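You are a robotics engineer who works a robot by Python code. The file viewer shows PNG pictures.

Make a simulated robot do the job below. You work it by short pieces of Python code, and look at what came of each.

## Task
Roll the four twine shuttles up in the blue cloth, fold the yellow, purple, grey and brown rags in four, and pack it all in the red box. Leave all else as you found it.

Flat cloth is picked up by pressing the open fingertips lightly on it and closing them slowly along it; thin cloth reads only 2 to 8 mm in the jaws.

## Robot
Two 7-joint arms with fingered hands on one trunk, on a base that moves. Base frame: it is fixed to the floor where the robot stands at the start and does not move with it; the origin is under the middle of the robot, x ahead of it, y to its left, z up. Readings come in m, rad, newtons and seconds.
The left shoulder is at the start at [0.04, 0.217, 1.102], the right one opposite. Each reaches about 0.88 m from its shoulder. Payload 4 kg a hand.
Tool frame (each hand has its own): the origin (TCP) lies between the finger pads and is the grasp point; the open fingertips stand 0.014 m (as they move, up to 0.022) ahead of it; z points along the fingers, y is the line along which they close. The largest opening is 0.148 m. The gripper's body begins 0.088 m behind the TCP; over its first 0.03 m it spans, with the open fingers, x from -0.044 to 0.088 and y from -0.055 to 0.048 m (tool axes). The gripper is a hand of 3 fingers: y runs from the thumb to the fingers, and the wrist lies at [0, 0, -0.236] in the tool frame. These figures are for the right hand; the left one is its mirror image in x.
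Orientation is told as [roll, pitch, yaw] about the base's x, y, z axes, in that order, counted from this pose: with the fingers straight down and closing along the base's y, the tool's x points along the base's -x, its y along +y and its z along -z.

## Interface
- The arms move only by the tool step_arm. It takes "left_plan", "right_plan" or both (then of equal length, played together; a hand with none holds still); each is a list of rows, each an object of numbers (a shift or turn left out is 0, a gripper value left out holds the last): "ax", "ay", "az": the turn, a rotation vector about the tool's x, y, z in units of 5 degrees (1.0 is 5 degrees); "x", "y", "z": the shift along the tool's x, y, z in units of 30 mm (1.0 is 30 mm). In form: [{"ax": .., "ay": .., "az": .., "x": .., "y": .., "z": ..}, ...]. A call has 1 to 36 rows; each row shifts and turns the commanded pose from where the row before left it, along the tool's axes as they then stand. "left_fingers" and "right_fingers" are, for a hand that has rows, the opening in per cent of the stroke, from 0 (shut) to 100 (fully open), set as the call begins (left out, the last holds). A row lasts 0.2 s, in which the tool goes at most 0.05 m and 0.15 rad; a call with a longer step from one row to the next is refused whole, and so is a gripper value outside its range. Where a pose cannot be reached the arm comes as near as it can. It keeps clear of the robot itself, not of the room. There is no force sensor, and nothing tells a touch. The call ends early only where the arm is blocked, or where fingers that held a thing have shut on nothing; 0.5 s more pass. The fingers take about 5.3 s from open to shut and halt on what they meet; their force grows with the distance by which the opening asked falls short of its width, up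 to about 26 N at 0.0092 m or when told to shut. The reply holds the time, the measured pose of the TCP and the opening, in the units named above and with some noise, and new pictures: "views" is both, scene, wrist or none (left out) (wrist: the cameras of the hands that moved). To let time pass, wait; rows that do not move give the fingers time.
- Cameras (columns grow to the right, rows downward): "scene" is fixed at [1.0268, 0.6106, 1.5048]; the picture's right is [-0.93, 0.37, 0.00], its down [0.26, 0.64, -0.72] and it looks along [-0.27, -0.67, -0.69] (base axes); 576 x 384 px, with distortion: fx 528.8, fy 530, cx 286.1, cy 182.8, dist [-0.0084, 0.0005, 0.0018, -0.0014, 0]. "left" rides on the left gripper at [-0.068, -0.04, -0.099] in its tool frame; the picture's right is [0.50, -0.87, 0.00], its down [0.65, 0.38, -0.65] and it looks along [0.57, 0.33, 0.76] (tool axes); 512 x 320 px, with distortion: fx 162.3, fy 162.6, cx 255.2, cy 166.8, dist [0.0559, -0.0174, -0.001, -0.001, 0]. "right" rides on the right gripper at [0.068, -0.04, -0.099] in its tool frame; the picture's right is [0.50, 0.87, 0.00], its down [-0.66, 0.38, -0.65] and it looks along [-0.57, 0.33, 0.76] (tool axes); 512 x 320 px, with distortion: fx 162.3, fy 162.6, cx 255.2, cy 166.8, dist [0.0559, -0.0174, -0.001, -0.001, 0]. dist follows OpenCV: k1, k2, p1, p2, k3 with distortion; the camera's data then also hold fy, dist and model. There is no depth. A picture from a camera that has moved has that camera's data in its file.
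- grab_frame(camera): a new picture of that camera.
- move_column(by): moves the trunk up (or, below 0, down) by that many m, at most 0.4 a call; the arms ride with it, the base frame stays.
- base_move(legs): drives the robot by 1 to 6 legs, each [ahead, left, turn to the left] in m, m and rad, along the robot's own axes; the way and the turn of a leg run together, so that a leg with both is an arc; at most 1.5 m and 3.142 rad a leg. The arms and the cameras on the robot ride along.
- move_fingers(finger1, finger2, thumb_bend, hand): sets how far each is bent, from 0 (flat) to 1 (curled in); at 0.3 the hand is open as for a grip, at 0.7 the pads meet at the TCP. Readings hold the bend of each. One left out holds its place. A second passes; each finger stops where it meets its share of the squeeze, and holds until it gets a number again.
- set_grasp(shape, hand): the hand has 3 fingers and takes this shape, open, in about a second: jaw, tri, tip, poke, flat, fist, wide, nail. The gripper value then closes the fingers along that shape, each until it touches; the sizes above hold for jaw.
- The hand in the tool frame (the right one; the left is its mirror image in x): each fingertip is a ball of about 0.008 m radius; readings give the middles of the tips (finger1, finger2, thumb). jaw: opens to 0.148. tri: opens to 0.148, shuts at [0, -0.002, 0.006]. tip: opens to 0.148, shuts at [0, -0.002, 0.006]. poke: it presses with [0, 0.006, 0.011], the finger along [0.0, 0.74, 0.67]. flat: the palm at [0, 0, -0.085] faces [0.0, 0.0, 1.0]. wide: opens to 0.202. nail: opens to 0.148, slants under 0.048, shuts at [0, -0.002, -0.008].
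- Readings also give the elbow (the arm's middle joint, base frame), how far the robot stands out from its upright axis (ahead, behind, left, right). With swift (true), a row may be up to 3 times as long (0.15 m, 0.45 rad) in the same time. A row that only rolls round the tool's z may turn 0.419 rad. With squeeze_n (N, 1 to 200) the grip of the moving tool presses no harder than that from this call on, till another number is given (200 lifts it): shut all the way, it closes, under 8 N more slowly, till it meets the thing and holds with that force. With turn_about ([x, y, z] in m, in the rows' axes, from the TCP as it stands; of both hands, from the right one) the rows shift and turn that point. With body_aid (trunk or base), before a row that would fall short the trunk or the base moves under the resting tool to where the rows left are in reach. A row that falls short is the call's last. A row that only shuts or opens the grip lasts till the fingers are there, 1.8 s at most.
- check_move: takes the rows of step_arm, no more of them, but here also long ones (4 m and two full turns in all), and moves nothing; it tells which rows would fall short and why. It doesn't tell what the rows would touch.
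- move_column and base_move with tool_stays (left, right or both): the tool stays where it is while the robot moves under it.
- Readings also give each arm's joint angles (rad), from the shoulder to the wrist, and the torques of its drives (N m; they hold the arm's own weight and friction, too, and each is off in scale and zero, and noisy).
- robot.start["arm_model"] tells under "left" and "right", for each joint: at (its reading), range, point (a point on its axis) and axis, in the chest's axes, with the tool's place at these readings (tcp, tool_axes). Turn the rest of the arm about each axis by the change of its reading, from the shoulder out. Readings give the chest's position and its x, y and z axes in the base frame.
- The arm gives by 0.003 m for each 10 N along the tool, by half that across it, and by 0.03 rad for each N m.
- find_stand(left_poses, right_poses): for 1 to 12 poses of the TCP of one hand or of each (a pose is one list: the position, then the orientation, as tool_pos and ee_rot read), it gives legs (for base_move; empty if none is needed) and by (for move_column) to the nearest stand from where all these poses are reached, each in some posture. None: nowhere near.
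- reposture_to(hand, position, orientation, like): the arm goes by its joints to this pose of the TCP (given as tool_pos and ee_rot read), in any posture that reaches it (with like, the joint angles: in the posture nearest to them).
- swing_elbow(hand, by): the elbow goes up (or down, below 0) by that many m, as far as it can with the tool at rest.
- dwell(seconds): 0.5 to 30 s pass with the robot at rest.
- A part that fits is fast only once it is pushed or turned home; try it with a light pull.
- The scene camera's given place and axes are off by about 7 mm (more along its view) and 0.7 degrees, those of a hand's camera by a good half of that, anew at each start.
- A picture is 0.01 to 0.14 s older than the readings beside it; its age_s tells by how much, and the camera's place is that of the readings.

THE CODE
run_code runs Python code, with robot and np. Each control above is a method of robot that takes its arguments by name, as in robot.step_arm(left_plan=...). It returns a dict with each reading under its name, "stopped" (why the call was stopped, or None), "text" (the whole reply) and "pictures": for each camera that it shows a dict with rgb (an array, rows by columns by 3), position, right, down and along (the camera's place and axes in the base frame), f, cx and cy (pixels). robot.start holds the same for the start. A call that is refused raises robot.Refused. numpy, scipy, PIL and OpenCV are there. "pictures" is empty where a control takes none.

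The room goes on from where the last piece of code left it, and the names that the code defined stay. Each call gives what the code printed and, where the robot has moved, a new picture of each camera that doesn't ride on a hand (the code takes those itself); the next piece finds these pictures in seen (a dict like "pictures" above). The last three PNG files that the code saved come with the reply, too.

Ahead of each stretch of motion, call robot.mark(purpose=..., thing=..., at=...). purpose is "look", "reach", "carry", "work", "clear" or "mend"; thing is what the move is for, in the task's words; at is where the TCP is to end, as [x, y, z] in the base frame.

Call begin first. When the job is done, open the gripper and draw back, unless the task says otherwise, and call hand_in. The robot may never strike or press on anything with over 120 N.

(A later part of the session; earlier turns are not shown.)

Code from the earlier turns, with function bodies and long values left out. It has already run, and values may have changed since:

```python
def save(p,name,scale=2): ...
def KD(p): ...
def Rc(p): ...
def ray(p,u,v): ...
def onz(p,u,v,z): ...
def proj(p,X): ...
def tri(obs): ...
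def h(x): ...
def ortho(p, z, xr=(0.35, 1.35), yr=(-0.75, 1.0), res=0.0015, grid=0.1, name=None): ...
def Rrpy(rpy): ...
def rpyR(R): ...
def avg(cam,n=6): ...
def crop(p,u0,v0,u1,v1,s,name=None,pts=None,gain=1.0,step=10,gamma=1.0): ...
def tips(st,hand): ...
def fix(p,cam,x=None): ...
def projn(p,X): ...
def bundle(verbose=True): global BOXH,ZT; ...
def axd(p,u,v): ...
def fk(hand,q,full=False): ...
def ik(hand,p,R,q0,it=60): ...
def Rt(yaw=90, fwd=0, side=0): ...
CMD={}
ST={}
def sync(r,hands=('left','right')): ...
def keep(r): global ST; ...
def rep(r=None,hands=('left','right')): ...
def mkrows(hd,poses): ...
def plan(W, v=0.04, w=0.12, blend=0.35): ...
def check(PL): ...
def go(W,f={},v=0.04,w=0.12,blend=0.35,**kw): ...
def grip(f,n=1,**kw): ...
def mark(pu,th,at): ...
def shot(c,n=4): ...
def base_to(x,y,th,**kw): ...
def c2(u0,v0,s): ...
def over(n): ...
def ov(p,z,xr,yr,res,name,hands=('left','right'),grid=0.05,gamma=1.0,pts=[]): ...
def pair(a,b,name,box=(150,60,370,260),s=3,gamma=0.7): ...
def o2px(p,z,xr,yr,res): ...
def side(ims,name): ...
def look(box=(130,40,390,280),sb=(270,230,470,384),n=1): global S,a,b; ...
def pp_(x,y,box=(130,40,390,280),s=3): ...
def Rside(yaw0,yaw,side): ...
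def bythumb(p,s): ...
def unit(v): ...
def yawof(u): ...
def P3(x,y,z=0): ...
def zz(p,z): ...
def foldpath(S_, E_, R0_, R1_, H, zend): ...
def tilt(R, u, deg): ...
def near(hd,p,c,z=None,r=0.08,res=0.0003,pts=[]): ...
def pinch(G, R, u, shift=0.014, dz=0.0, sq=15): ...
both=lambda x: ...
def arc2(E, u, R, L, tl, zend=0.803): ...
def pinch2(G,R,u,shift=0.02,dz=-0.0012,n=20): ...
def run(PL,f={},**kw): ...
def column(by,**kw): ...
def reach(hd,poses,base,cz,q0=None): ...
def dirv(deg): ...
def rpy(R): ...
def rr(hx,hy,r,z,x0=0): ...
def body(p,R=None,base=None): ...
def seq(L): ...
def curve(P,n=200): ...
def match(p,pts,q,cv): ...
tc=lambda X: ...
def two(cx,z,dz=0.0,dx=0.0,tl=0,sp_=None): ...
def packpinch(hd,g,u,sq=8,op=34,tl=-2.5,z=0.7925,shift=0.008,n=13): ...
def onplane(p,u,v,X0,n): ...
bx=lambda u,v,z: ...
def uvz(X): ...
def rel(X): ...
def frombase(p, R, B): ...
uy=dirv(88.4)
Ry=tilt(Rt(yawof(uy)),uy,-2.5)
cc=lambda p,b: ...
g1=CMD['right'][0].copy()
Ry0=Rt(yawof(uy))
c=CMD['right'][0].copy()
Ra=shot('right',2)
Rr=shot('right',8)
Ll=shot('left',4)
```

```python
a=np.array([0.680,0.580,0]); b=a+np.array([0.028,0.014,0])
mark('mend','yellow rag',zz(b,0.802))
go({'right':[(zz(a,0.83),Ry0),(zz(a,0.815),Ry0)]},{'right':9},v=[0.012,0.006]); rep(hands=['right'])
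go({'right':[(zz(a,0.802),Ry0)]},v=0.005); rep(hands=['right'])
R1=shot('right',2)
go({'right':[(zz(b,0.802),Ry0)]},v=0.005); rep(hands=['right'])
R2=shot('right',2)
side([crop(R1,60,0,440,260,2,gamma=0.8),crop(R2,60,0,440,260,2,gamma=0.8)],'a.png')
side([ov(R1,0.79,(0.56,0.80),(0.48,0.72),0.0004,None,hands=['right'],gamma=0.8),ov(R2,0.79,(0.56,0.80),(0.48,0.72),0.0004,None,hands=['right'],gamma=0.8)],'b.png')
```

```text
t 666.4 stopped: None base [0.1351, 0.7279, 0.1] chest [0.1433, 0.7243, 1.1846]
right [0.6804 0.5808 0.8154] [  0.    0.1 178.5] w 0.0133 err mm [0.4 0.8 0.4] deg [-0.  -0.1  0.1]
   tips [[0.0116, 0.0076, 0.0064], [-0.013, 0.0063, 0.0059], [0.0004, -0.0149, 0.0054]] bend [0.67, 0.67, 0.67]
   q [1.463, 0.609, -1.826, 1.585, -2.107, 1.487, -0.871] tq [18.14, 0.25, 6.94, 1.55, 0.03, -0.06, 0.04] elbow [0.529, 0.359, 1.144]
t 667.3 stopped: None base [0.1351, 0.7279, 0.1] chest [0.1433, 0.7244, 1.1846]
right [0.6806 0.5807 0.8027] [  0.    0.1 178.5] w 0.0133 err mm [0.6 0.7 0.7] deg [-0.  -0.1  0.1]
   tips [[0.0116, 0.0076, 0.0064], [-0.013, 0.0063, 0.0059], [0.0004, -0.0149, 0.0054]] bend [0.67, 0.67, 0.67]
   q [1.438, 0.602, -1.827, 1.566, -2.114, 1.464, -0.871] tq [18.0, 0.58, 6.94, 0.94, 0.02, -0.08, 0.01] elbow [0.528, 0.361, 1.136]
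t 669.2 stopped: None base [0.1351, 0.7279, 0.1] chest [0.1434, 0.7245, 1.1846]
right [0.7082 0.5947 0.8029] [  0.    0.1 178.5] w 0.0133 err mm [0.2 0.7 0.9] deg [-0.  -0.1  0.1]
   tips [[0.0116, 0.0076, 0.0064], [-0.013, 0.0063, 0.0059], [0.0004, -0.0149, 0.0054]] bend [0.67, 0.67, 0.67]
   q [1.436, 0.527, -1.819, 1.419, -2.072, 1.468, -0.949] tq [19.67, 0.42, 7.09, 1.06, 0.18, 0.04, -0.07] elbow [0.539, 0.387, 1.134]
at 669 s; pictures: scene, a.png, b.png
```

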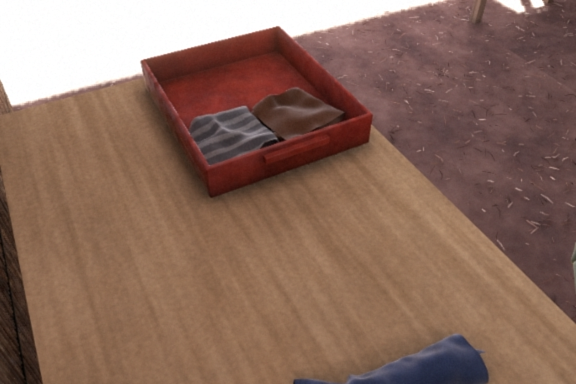

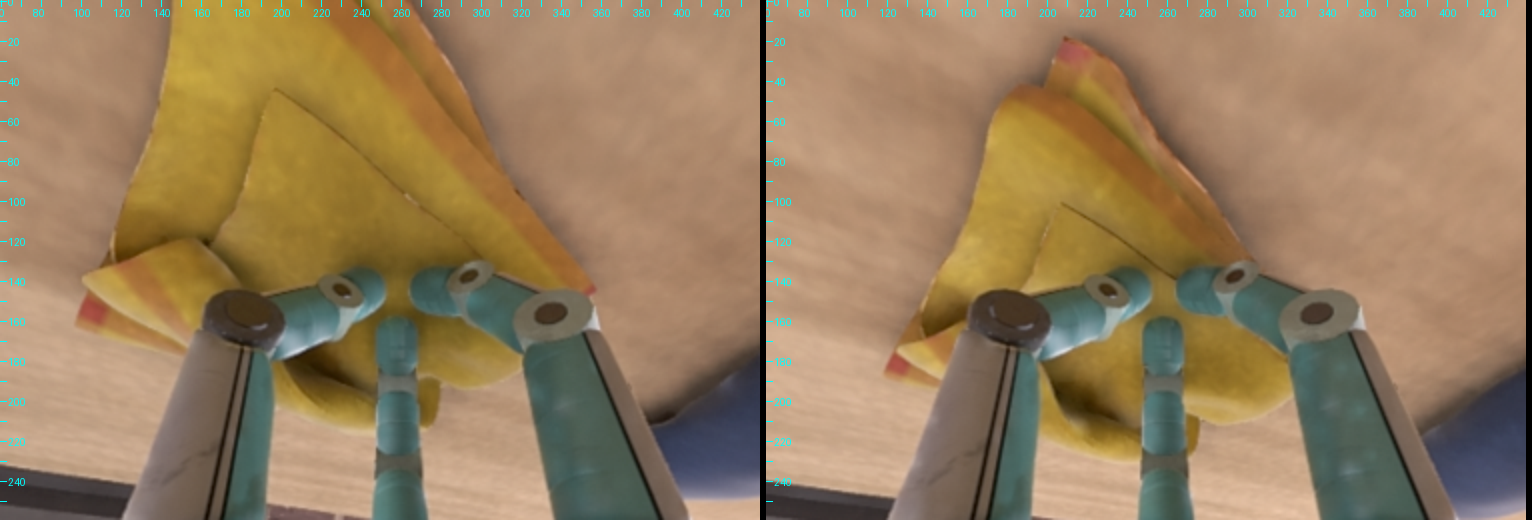

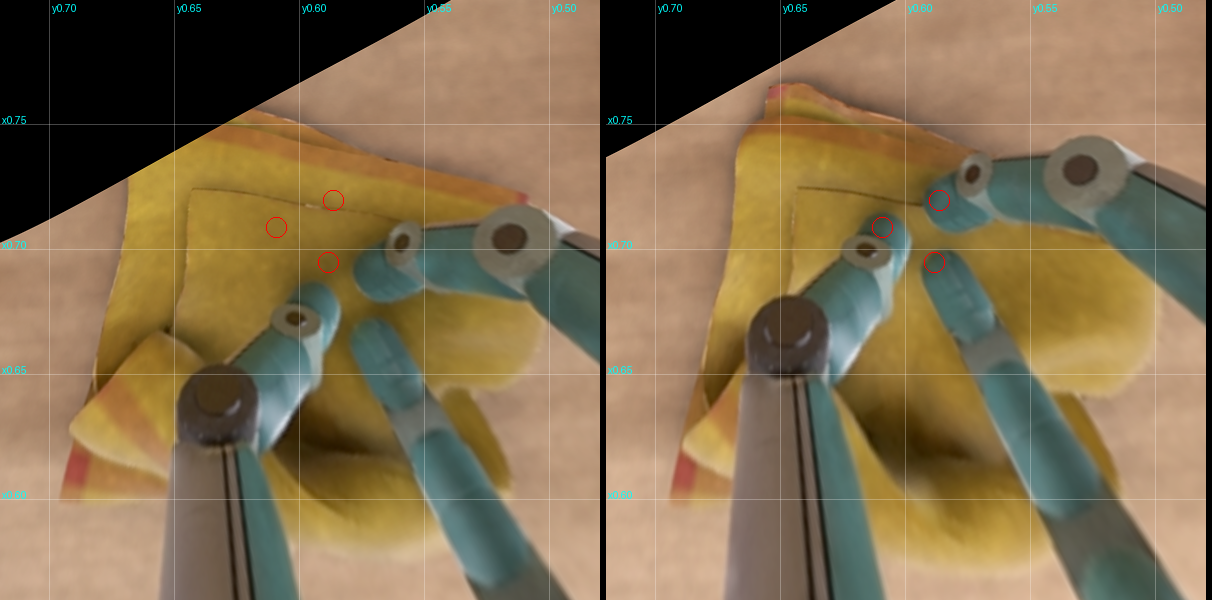

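```python
print('L1 corner',tri([(R1,196,44),(R2,207,101),(Rr,185,18)]))
print('loop tip',tri([(R1,101,139),(R2,126,173),(Rr,121,84)]))
print('red corner',tri([(R1,96,163),(R2,118,185),(Rr,116,108)]))
print('inner crease far',tri([(R1,357,145),(Rr,301,96)]))
R2=shot('right',6)
crop(R2,100,0,380,260,4,'a.png',gamma=0.8); crop(R1,80,60,380,260,4,'b.png',gamma=0.8);
```

```text
L1 corner (array([0.7238, 0.6439, 0.7864]), [0.0006, 0.0002, 0.0008])
loop tip (array([0.6485, 0.6805, 0.8084]), [0.0002, 0.0004, 0.0003])
red corner (array([0.6092, 0.6924, 0.7957]), [0.0018, 0.0014, 0.0004])
inner crease far (array([0.7226, 0.5119, 0.7926]), [0.0004, 0.0004])
at 669 s; pictures: a.png, b.png
```

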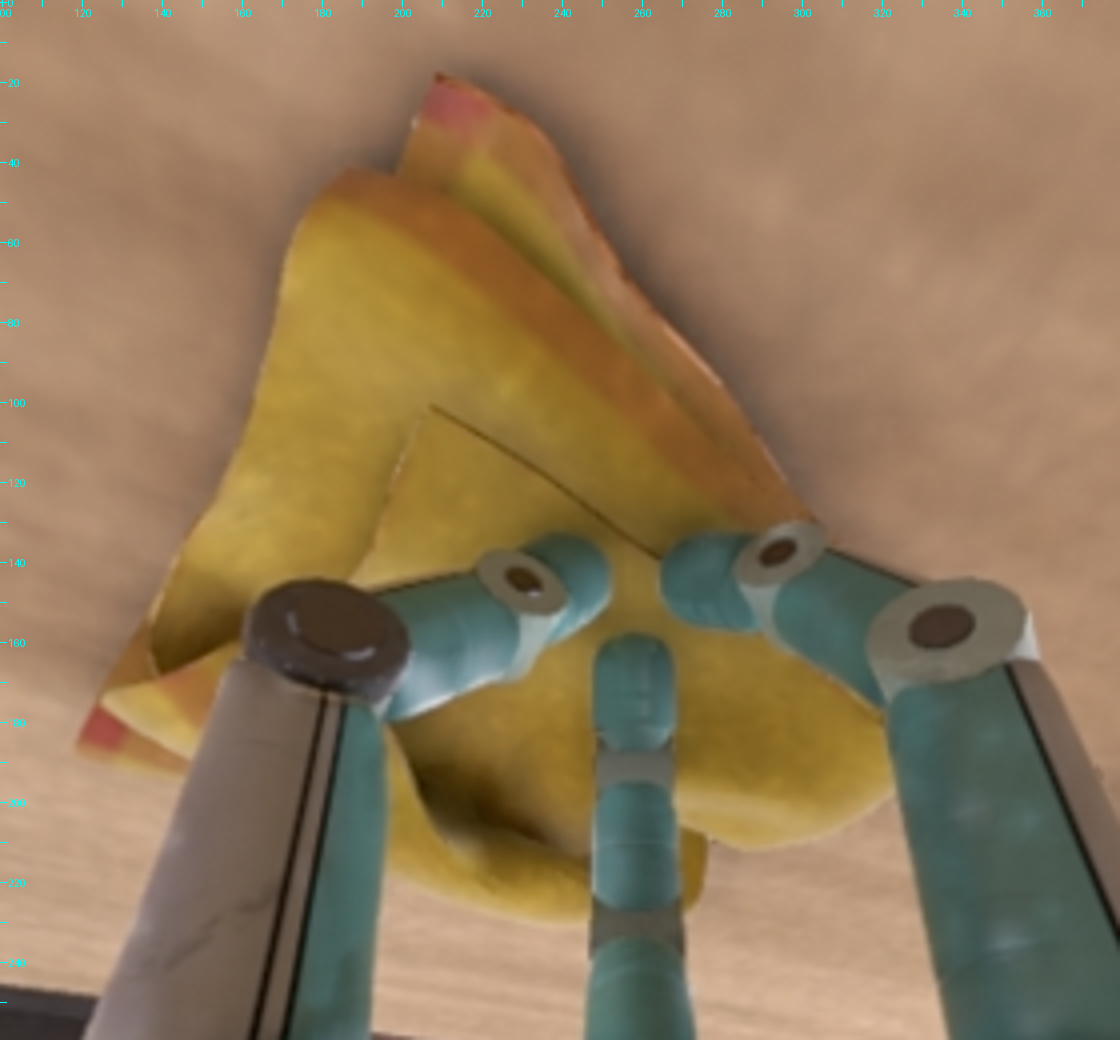

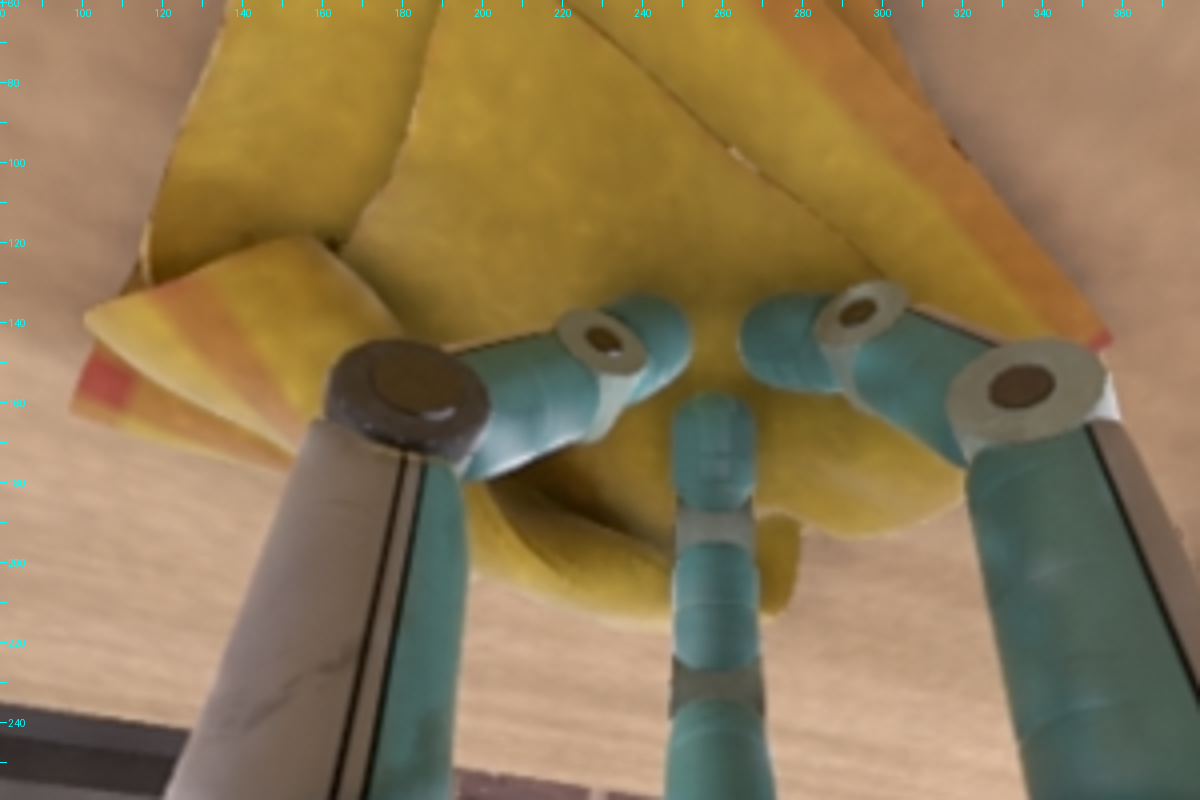

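```python
a=np.array([0.682,0.590,0]); b=a+np.array([0.014,0.005,0])
go({'right':[(zz(a,0.804),Ry0),(zz(a,0.7982),Ry0)]},v=[0.012,0.003],blend=0.15); rep(hands=['right'])
R1=shot('right',2)
go({'right':[(zz(b,0.7982),Ry0)]},v=0.004); rep(hands=['right'])
R2=shot('right',2)
side([crop(R1,60,0,440,260,2,gamma=0.8),crop(R2,60,0,440,260,2,gamma=0.8)],'a.png')
side([ov(R1,0.787,(0.56,0.80),(0.48,0.72),0.0004,None,hands=[],gamma=0.8),ov(R2,0.787,(0.56,0.80),(0.48,0.72),0.0004,None,hands=[],gamma=0.8)],'b.png')
```

```text
t 670.6 stopped: None base [0.1351, 0.7279, 0.1] chest [0.1433, 0.7244, 1.1846]
right [0.6825 0.59   0.799 ] [  0.    0.1 178.5] w 0.0133 err mm [0.5 0.  0.8] deg [-0.  -0.1  0.1]
   tips [[0.0116, 0.0076, 0.0064], [-0.013, 0.0063, 0.0059], [0.0004, -0.0149, 0.0054]] bend [0.67, 0.67, 0.67]
   q [1.431, 0.576, -1.827, 1.545, -2.114, 1.461, -0.862] tq [18.16, 0.76, 7.09, 1.11, 0.11, -0.08, -0.03] elbow [0.532, 0.3701, 1.133]
t 671.9 stopped: None base [0.1351, 0.7279, 0.1] chest [0.1432, 0.7245, 1.1846]
right [0.696  0.5955 0.7987] [  0.    0.1 178.5] w 0.0133 err mm [-0.   0.5  0.5] deg [-0.  -0.1  0.1]
   tips [[0.0116, 0.0076, 0.0064], [-0.013, 0.0063, 0.0059], [0.0004, -0.0149, 0.0054]] bend [0.67, 0.67, 0.67]
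   q [1.429, 0.543, -1.824, 1.473, -2.093, 1.461, -0.904] tq [18.58, 0.29, 7.18, 1.0, 0.1, -0.11, -0.07] elbow [0.536, 0.381, 1.132]
at 672 s; pictures: scene, a.png, b.png
```

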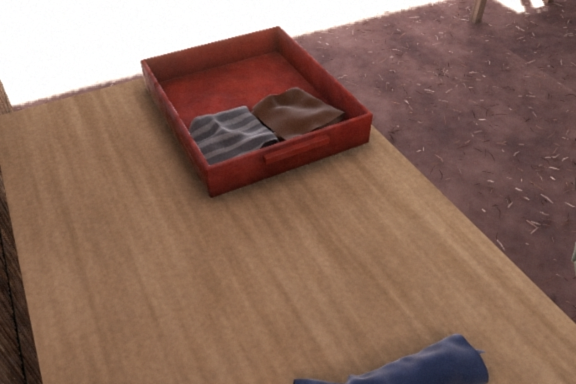

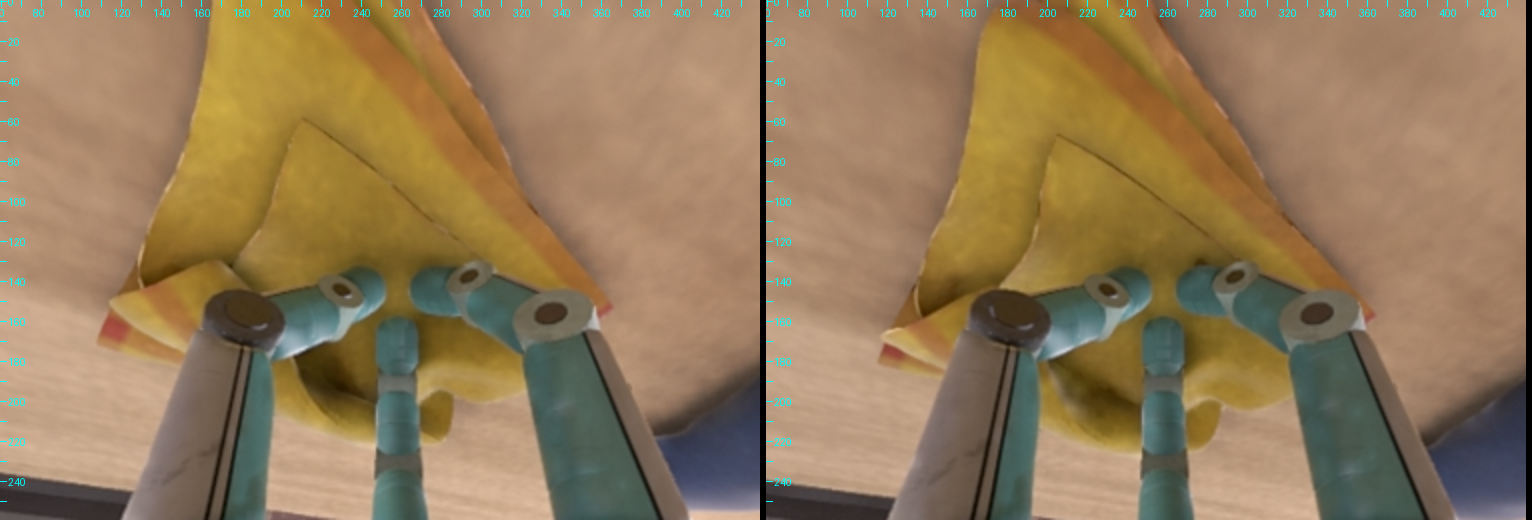

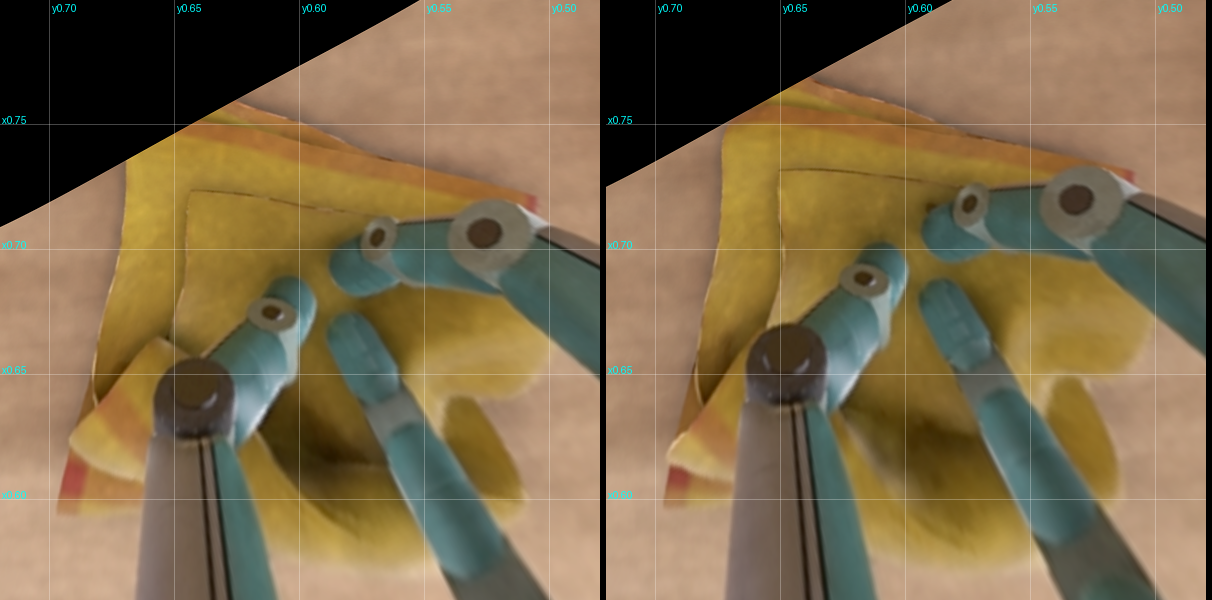

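```python
b2=b+np.array([0.022,0.005,0])
go({'right':[(zz(b2,0.7986),Ry0)]},v=0.004); rep(hands=['right'])
R3=shot('right',3)
side([crop(R2,60,0,440,260,2,gamma=0.8),crop(R3,60,0,440,260,2,gamma=0.8)],'a.png')
side([ov(R2,0.787,(0.56,0.80),(0.48,0.72),0.0004,None,hands=[],gamma=0.8),ov(R3,0.787,(0.56,0.80),(0.48,0.72),0.0004,None,hands=[],gamma=0.8)],'b.png')
```

```text
t 673.5 stopped: None base [0.1351, 0.7279, 0.1] chest [0.1434, 0.7246, 1.1846]
right [0.7178 0.6002 0.7999] [  0.    0.1 178.5] w 0.0133 err mm [-0.2  0.2  1.3] deg [-0.  -0.1  0.1]
   tips [[0.0116, 0.0076, 0.0064], [-0.013, 0.0063, 0.0059], [0.0004, -0.0149, 0.0054]] bend [0.67, 0.67, 0.67]
   q [1.431, 0.496, -1.819, 1.358, -2.056, 1.464, -0.979] tq [20.03, 0.63, 6.73, 0.6, 0.15, -0.01, -0.05] elbow [0.542, 0.398, 1.132]
at 674 s; pictures: scene, a.png, b.png
```

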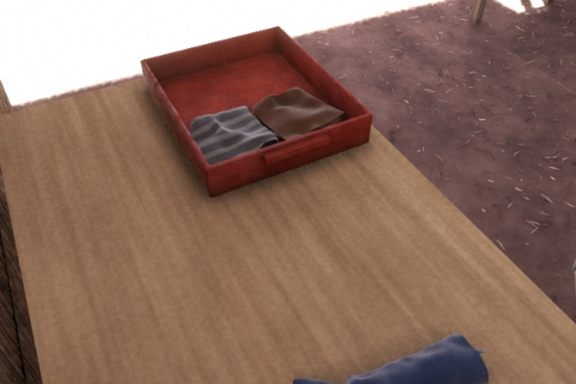

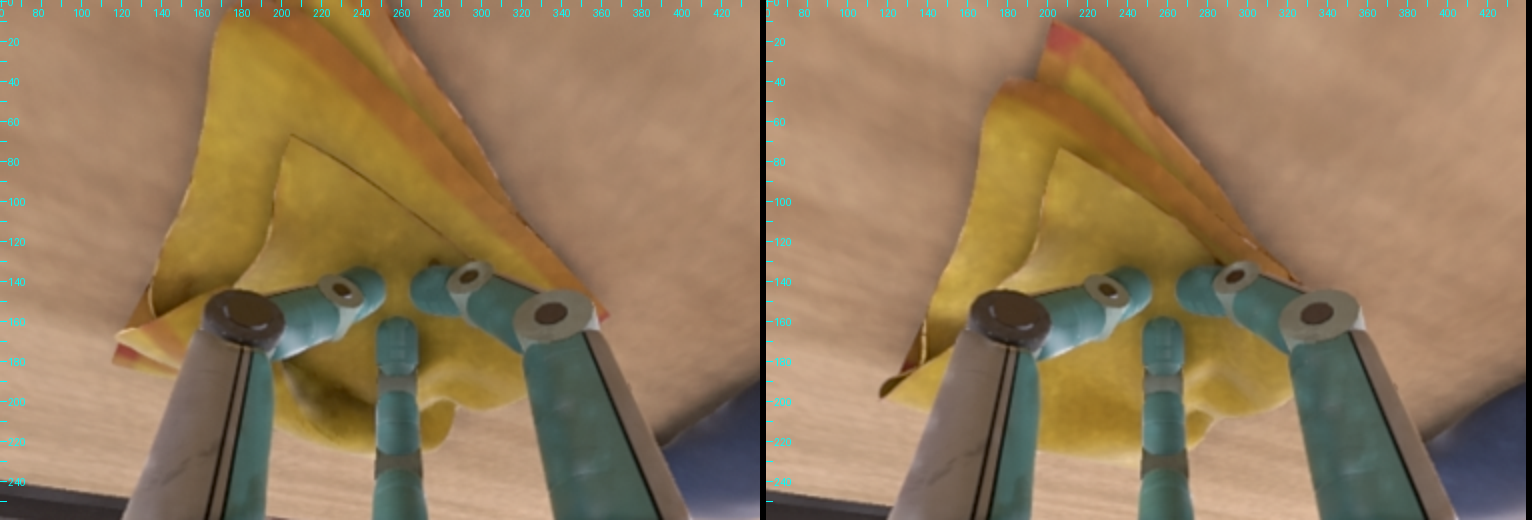

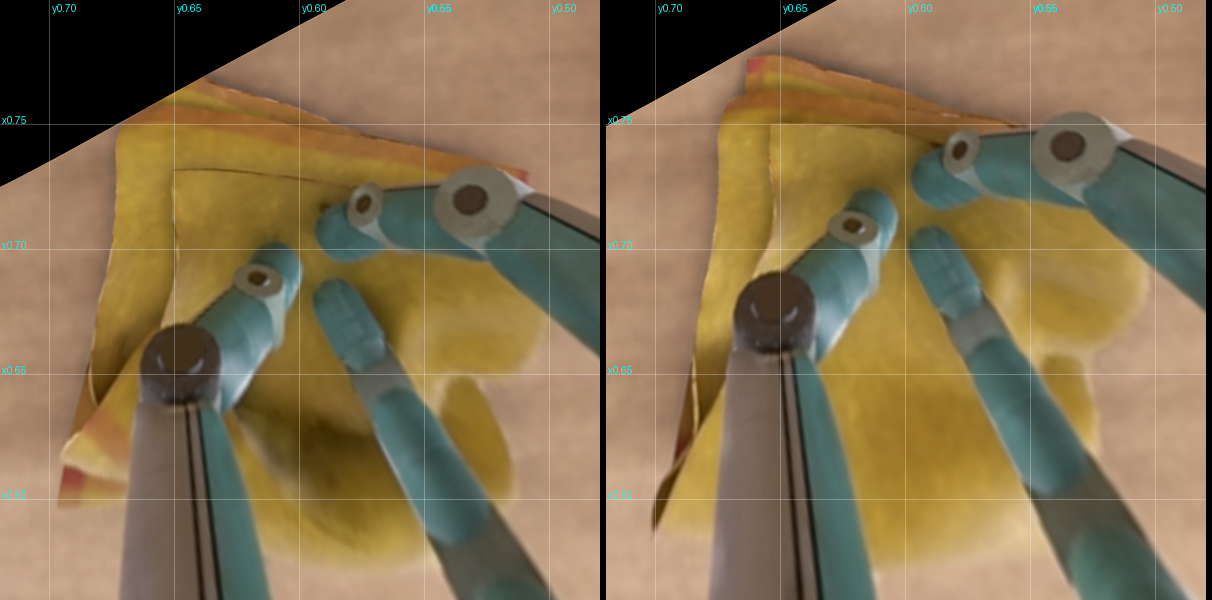

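```python
mark('reach','yellow rag',[0.667,0.525,0.7925])
go({'right':[(zz(b2,0.82),Ry0),(np.array([0.68,0.535,0.86]),Ry0)]},v=[0.01,0.025]); rep(hands=['right'])
R4=shot('right',5)
crop(R4,80,0,380,230,4,'a.png',gamma=0.8)
ov(R4,0.787,(0.56,0.80),(0.46,0.72),0.0003,'b.png',hands=['right'],gamma=0.8);
```

```text
t 675.3 stopped: None base [0.1351, 0.7279, 0.1] chest [0.1431, 0.724, 1.1846]
right [0.6799 0.5349 0.8605] [ -0.1   0.2 178.5] w 0.0133 err mm [-0.1 -0.1  0.5] deg [ 0.1 -0.2  0.1]
   tips [[0.0116, 0.0076, 0.0064], [-0.013, 0.0063, 0.0059], [0.0004, -0.0149, 0.0054]] bend [0.67, 0.67, 0.67]
   q [1.562, 0.73, -1.836, 1.656, -2.059, 1.541, -0.963] tq [18.47, -0.02, 6.79, 0.67, 0.2, 0.09, -0.04] elbow [0.51, 0.321, 1.175]
at 675 s; pictures: scene, a.png, b.png
```

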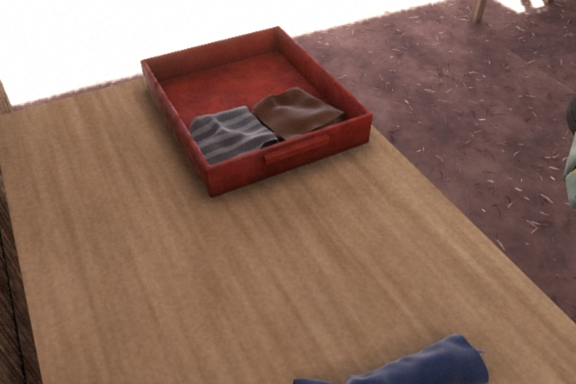

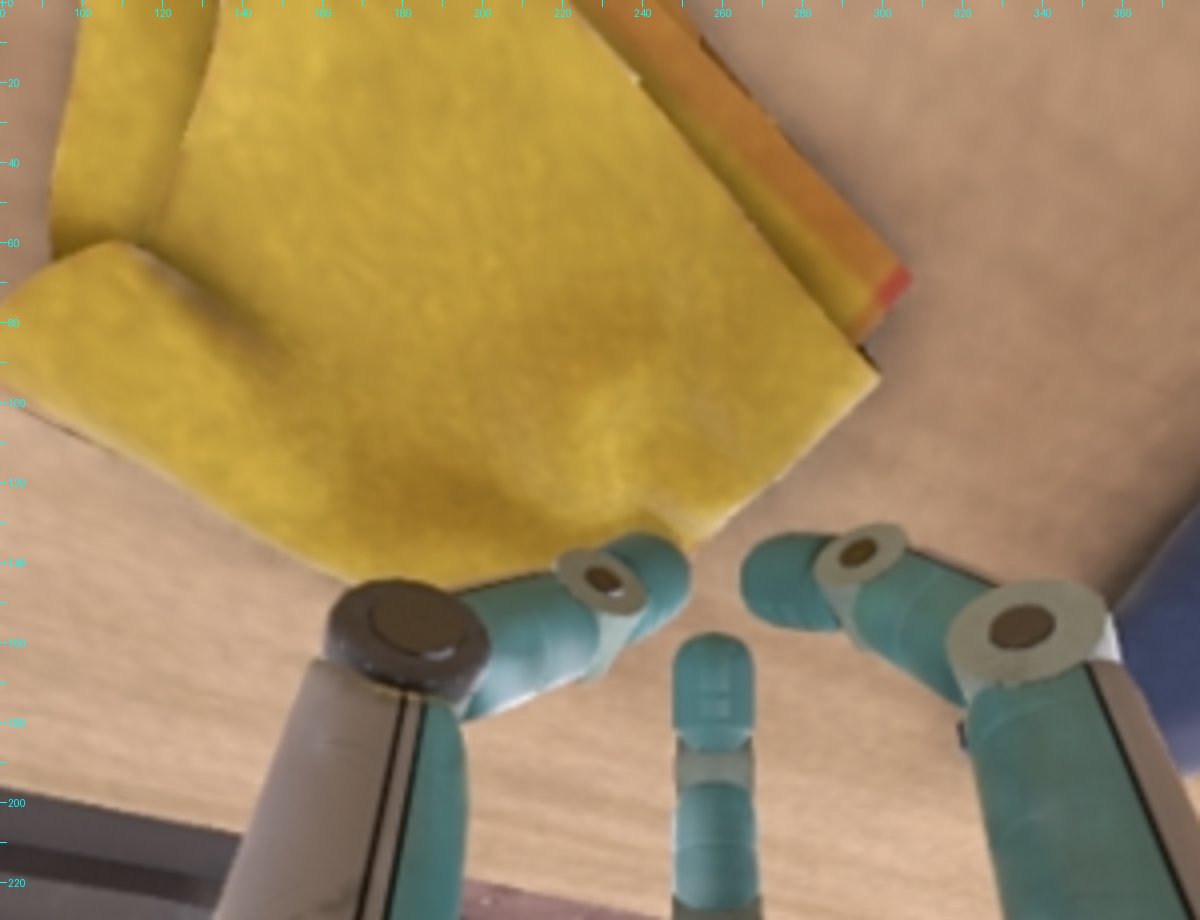

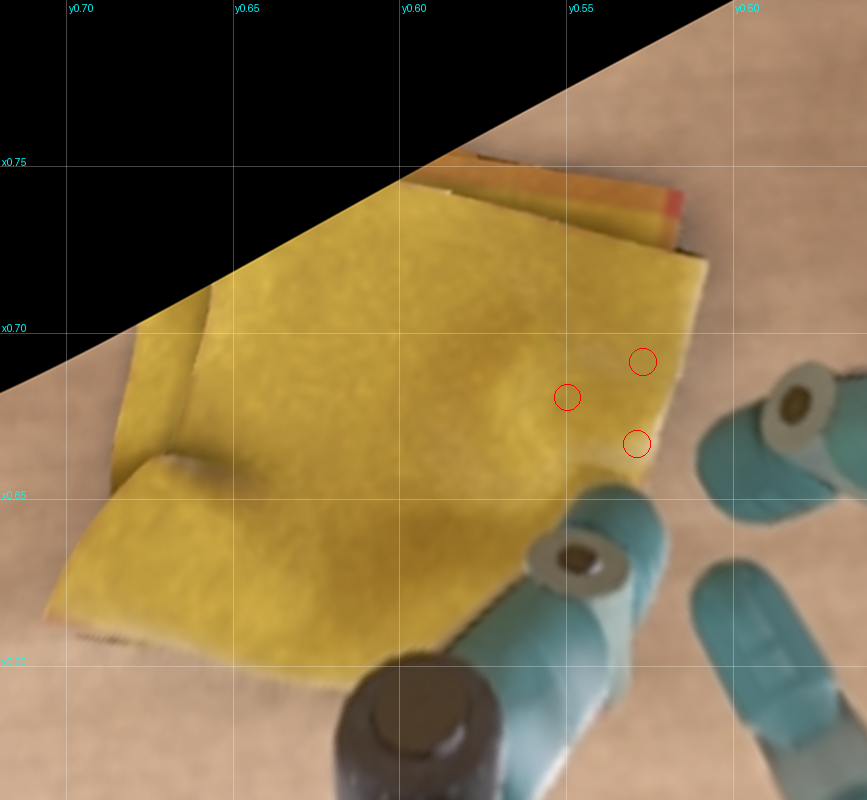

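```python
uy=dirv(75); cr=np.array([0.667,0.5255,0]); gy=cr-0.006*uy
Ry=tilt(Rt(yawof(uy)),uy,-2.5); Ry0=Rt(yawof(uy))
keep(robot.move_fingers(finger1=0.69,finger2=0.69,thumb_bend=0.48,hand='right')); rep(hands=['right'])
go({'right':[(zz(gy,0.825),Ry),(zz(gy,0.808),Ry)]},v=[0.02,0.01]); rep(hands=['right'])
R5=shot('right',3)
crop(R5,80,0,380,230,4,'a.png',gamma=0.8)
ov(R5,0.787,(0.60,0.76),(0.48,0.62),0.0002,'b.png',hands=['right'],gamma=0.8);
```

```text
t 676.8 stopped: None base [0.1351, 0.7279, 0.1] chest [0.1432, 0.7241, 1.1846]
right [0.6799 0.535  0.8611] [ -0.1   0.1 178.5] w 0.036 err mm [-0.1  0.   1.1] deg [ 0.1 -0.1  0.1]
   tips [[0.0083, 0.0052, 0.006], [-0.0086, 0.0048, 0.006], [-0.0001, -0.0452, 0.0069]] bend [0.69, 0.69, 0.51]
   q [1.564, 0.73, -1.838, 1.656, -2.059, 1.543, -0.965] tq [17.68, 0.18, 7.25, 0.82, 0.12, -0.01, 0.01] elbow [0.51, 0.321, 1.175]
t 678.1 stopped: None base [0.1351, 0.7279, 0.1] chest [0.1432, 0.724, 1.1846]
right [0.6656 0.5194 0.8096] [ -2.5   0.  164.8] w 0.0395 err mm [ 0.2 -0.3  1.6] deg [ 0.  -0.  -0.2]
   tips [[0.0083, 0.0052, 0.006], [-0.0086, 0.0048, 0.006], [0.0, -0.0489, 0.0066]] bend [0.69, 0.69, 0.48]
   q [1.426, 0.791, -1.796, 1.677, -2.117, 1.435, -0.702] tq [16.46, 0.89, 6.9, 1.58, 0.04, -0.1, 0.06] elbow [0.494, 0.301, 1.139]
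at 678 s; pictures: scene, a.png, b.png
```

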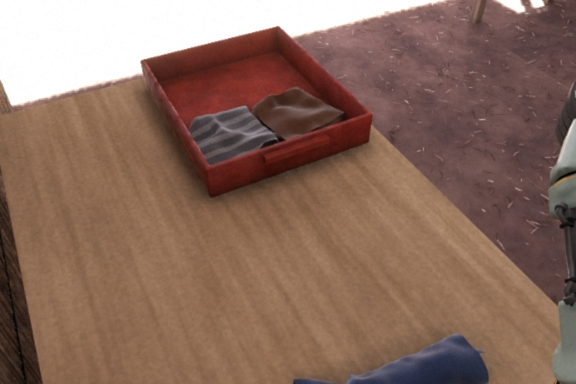

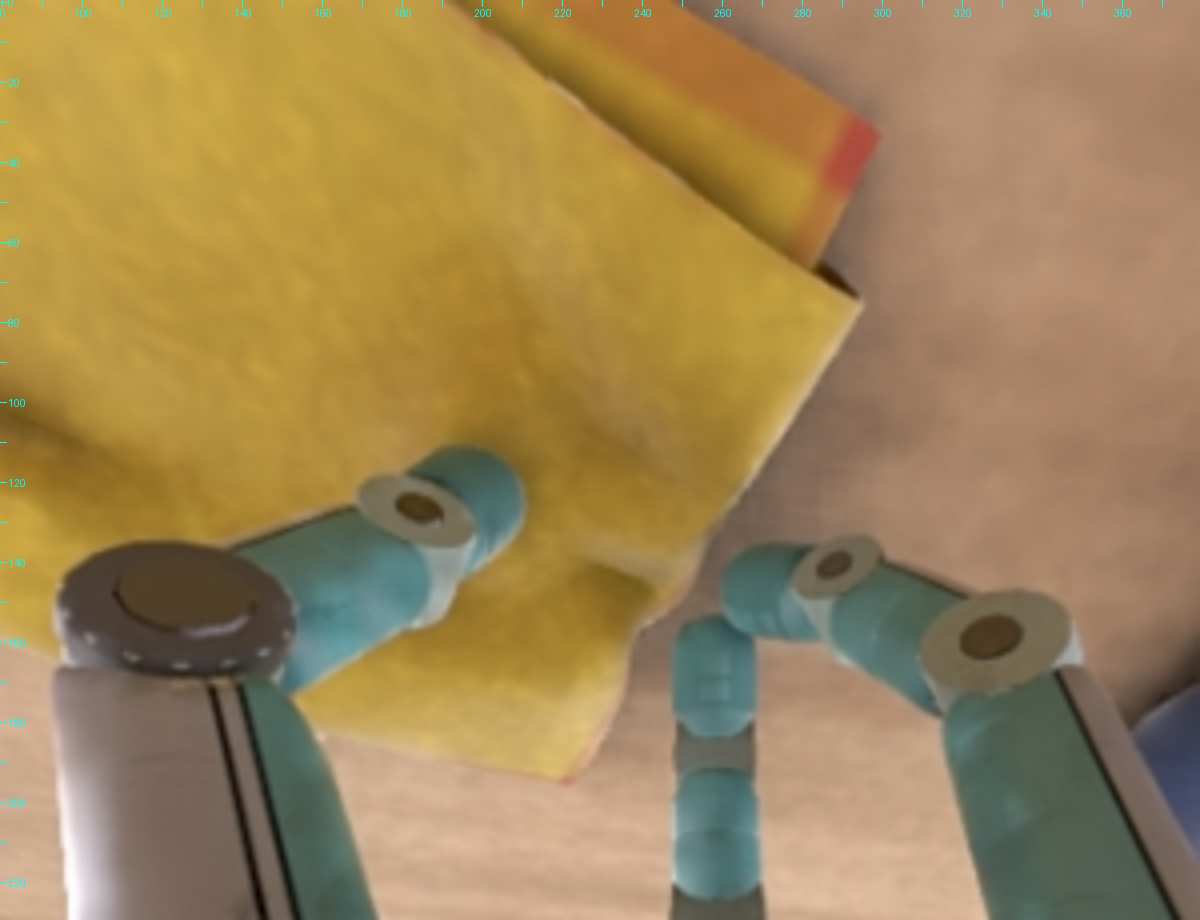

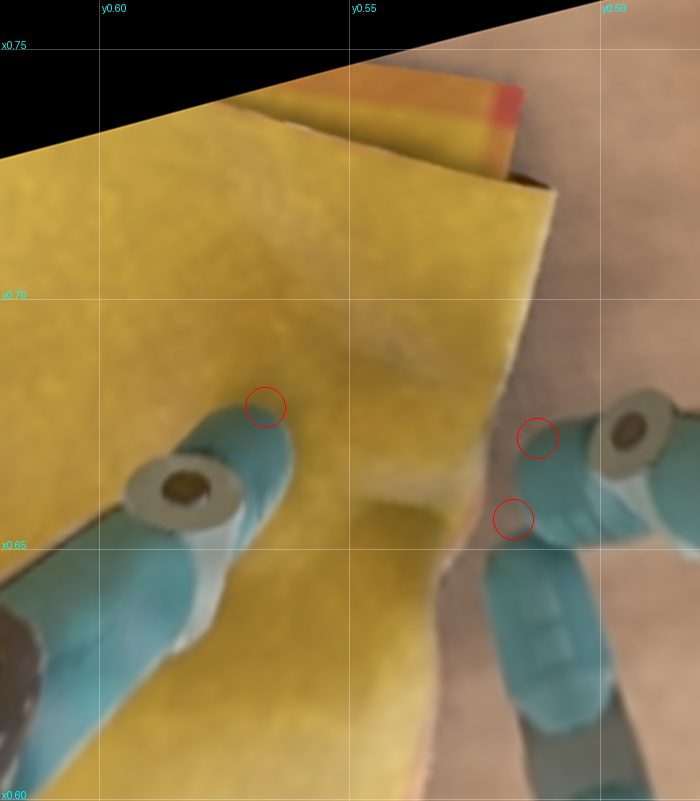

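```python
gy=gy-0.002*uy
go({'right':[(zz(gy,0.7930),Ry)]},v=0.005); rep(hands=['right'])
R6=shot('right',2)
keep(robot.move_fingers(thumb_bend=0.58,hand='right')); rep(hands=['right'])
R7=shot('right',2)
side([crop(R6,100,0,380,230,3,gamma=0.8),crop(R7,100,0,380,230,3,gamma=0.8)],'a.png')
```

```text
t 679.3 stopped: None base [0.1351, 0.7279, 0.1] chest [0.143, 0.724, 1.1846]
right [0.6651 0.5174 0.7951] [ -2.5   0.  164.9] w 0.0395 err mm [ 0.2 -0.4  2.1] deg [ 0.  -0.  -0.1]
   tips [[0.0083, 0.0052, 0.006], [-0.008, 0.0054, 0.0057], [0.0, -0.0489, 0.0066]] bend [0.69, 0.69, 0.48]
   q [1.396, 0.787, -1.798, 1.656, -2.124, 1.407, -0.702] tq [16.05, 1.52, 6.75, 1.74, -0.08, -0.19, 0.04] elbow [0.494, 0.303, 1.13]
t 680.6 stopped: None base [0.1351, 0.728, 0.1] chest [0.1427, 0.7242, 1.1846]
right [0.6654 0.5181 0.7957] [ -2.7   0.1 164.9] w 0.0248 err mm [0.5 0.3 2.7] deg [ 0.2 -0.2 -0.1]
   tips [[0.0083, 0.0052, 0.006], [-0.0103, 0.005, 0.0047], [-0.0003, -0.0341, 0.0053]] bend [0.69, 0.69, 0.56]
   q [1.396, 0.787, -1.796, 1.658, -2.124, 1.405, -0.702] tq [15.13, 2.46, 5.94, 1.43, -0.02, 0.11, 0.01] elbow [0.493, 0.302, 1.13]
at 681 s; pictures: scene, a.png
```

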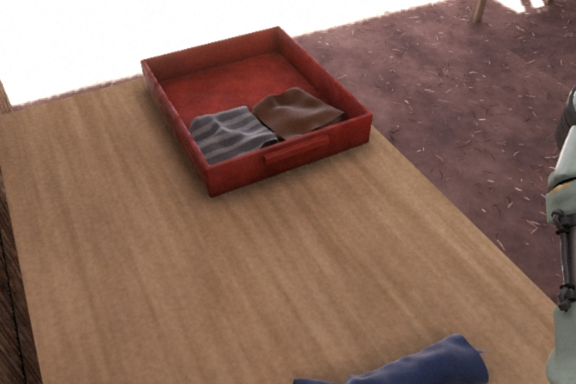

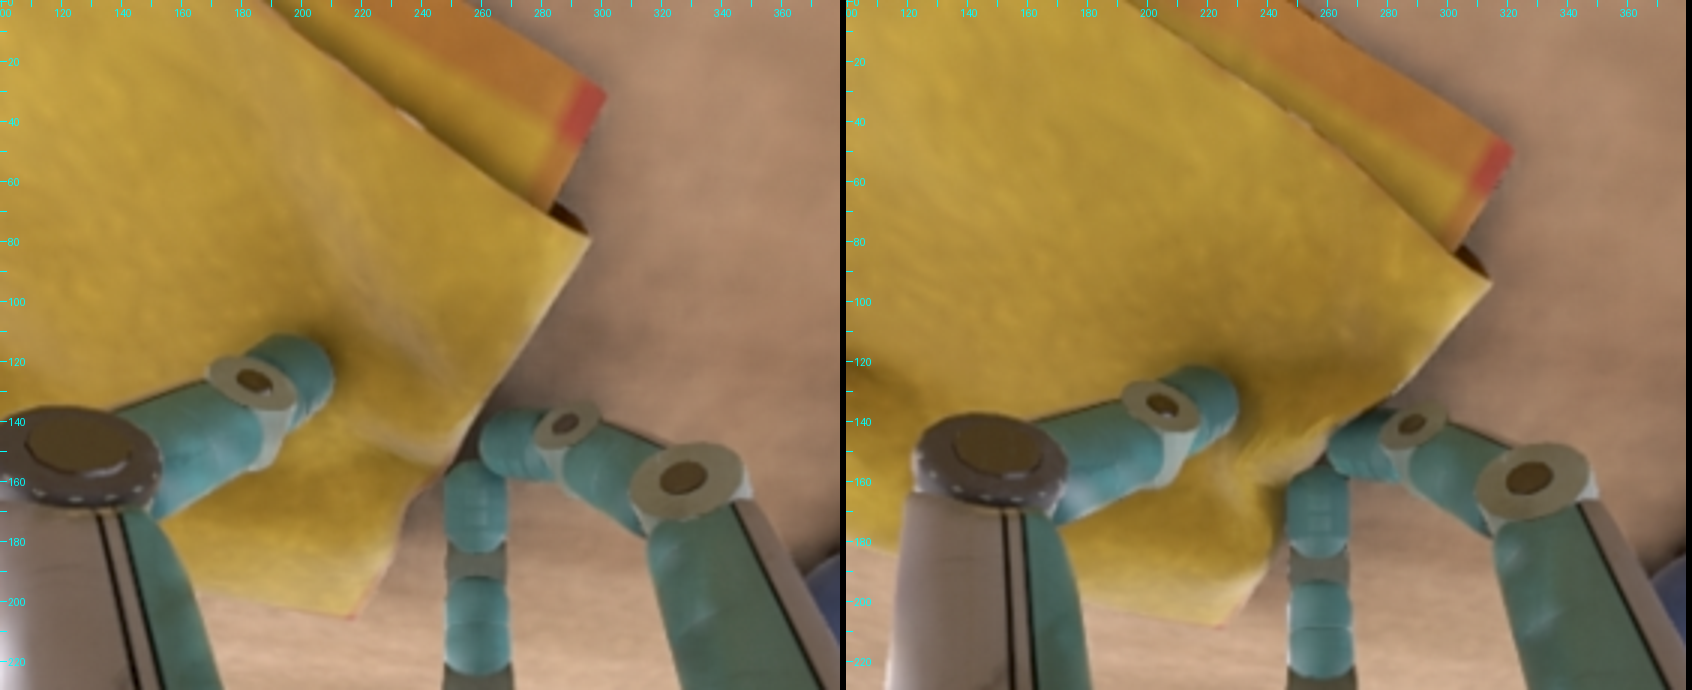

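```python
keep(robot.move_fingers(thumb_bend=0.75,hand='right')); rep(hands=['right'])
R8_=shot('right',2)
R9_=shot('right',2)
side([crop(R8_,100,0,380,230,3,gamma=0.8),crop(R9_,100,0,380,230,3,gamma=0.8)],'a.png'); print(ST['text'][:1500])
```

```text
t 682.1 stopped: None base [0.1351, 0.728, 0.1] chest [0.1425, 0.7245, 1.1846]
right [0.666  0.5186 0.7973] [ -2.9   0.2 164.9] w 0.0098 err mm [1.1 0.8 4.3] deg [ 0.4 -0.3 -0.1]
   tips [[0.0082, 0.0076, 0.0062], [-0.0087, 0.0056, 0.006], [-0.0003, -0.0169, 0.0071]] bend [0.69, 0.69, 0.66]
   q [1.396, 0.789, -1.794, 1.658, -2.122, 1.403, -0.702] tq [13.5, 1.84, 4.85, 0.67, -0.05, 0.47, 0.01] elbow [0.493, 0.302, 1.131]
clock: 682.1
left_tool_pos: [0.6628, 0.9134, 0.8705]
left_ee_rot: [-0.004, 0.002, 0.107]
left_gripper_width: 0.0084
left_shape: jaw
left_bend: [0.71, 0.7, 0.63]
left_fingertips: [[-0.0042, -0.0016, 0.0057], [0.0055, 0.0019, 0.0062], [-0.0002, -0.0175, 0.0045]]
left_joint angles: [1.573, 0.471, -1.826, 1.529, -2.019, 1.564, -0.969]
left_joint torques: [14.9, 0.55, 7.39, 0.0, -0.04, -0.07, 0.2]
left_elbow: [0.479, 1.116, 1.179]
right_tool_pos: [0.666, 0.5186, 0.7973]
right_ee_rot: [-0.051, 0.003, 2.878]
right_gripper_width: 0.0098
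right_shape: fingers
right_bend: [0.69, 0.69, 0.66]
right_fingertips: [[0.0082, 0.0076, 0.0062], [-0.0087, 0.0056, 0.006], [-0.0003, -0.0169, 0.0071]]
right_joint angles: [1.396, 0.789, -1.794, 1.658, -2.122, 1.403, -0.702]
right_joint torques: [13.5, 1.84, 4.85, 0.67, -0.05, 0.47, 0.01]
right_elbow: [0.493, 0.302, 1.131]
trunk travel left (down, up): [-0.356, 0.15]
robot x, y, heading: [0.1351, 0.728, 0.1]
stands out: [0.64, 0.28, 0.43, 0.53]
chest position: [0.1425, 0.7245, 1.1846]
chest axes: [[0.9951, 0.0986, -0.0045], [-0.0986, 0.9951, 0.0001], [0.0045, 0.0004, 1.0]]
at 683 s; pictures: scene, a.png
```

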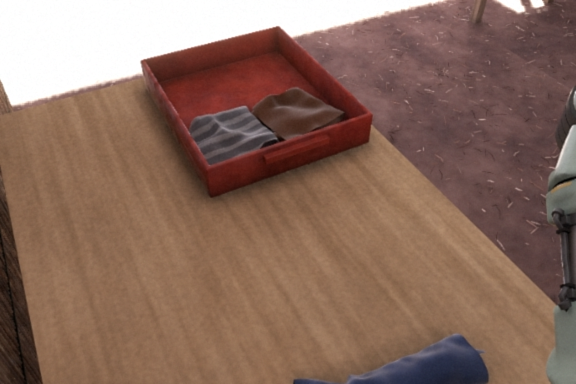

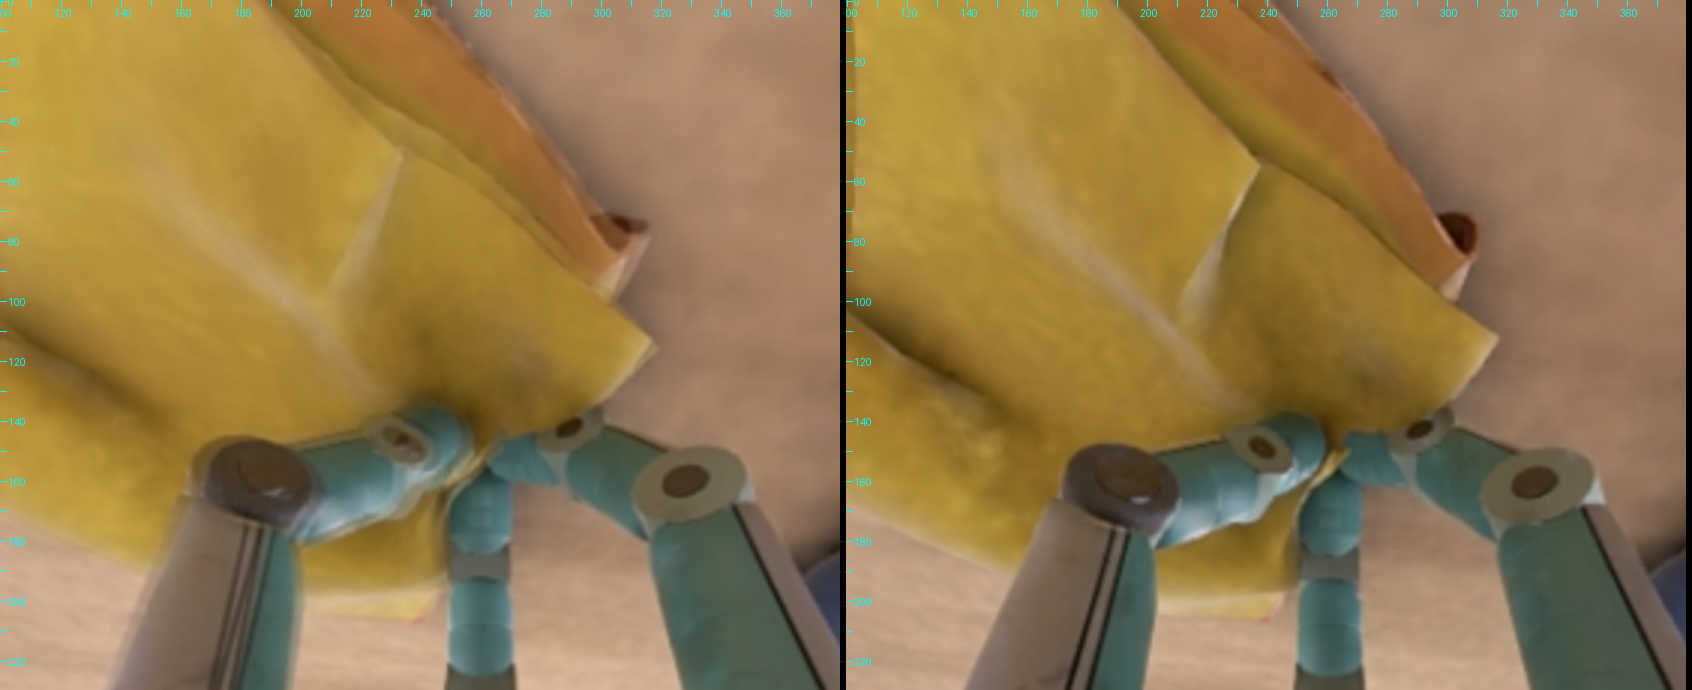

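```python
g1=CMD['right'][0].copy()
mark('carry','yellow rag',bx(0.08,-0.02,0.81))
try: go({'right':[(zz(g1,0.806),None),(zz(g1+0.003*uy,0.822),None)]},v=[0.005,0.008])
except RuntimeError as e: print(e)
rep(hands=['right'])
R9_=shot('right',3); crop(R9_,60,0,380,230,4,'a.png',gamma=0.8);
```

```text
t 684.4 stopped: None base [0.1351, 0.728, 0.1] chest [0.1431, 0.724, 1.1846]
right [0.6656 0.5201 0.8232] [ -2.5   0.1 164.8] w 0.0032 err mm [-0.1 -0.6  1.2] deg [-0.  -0.1 -0.2]
   tips [[0.0072, 0.0093, 0.0059], [-0.0089, 0.0084, 0.0064], [0.0001, -0.0075, 0.0048]] bend [0.68, 0.68, 0.69]
   q [1.452, 0.798, -1.794, 1.695, -2.11, 1.461, -0.707] tq [17.69, 1.62, 7.16, 1.72, 0.17, 0.05, -0.1] elbow [0.494, 0.3, 1.146]
at 684 s; pictures: scene, a.png
```

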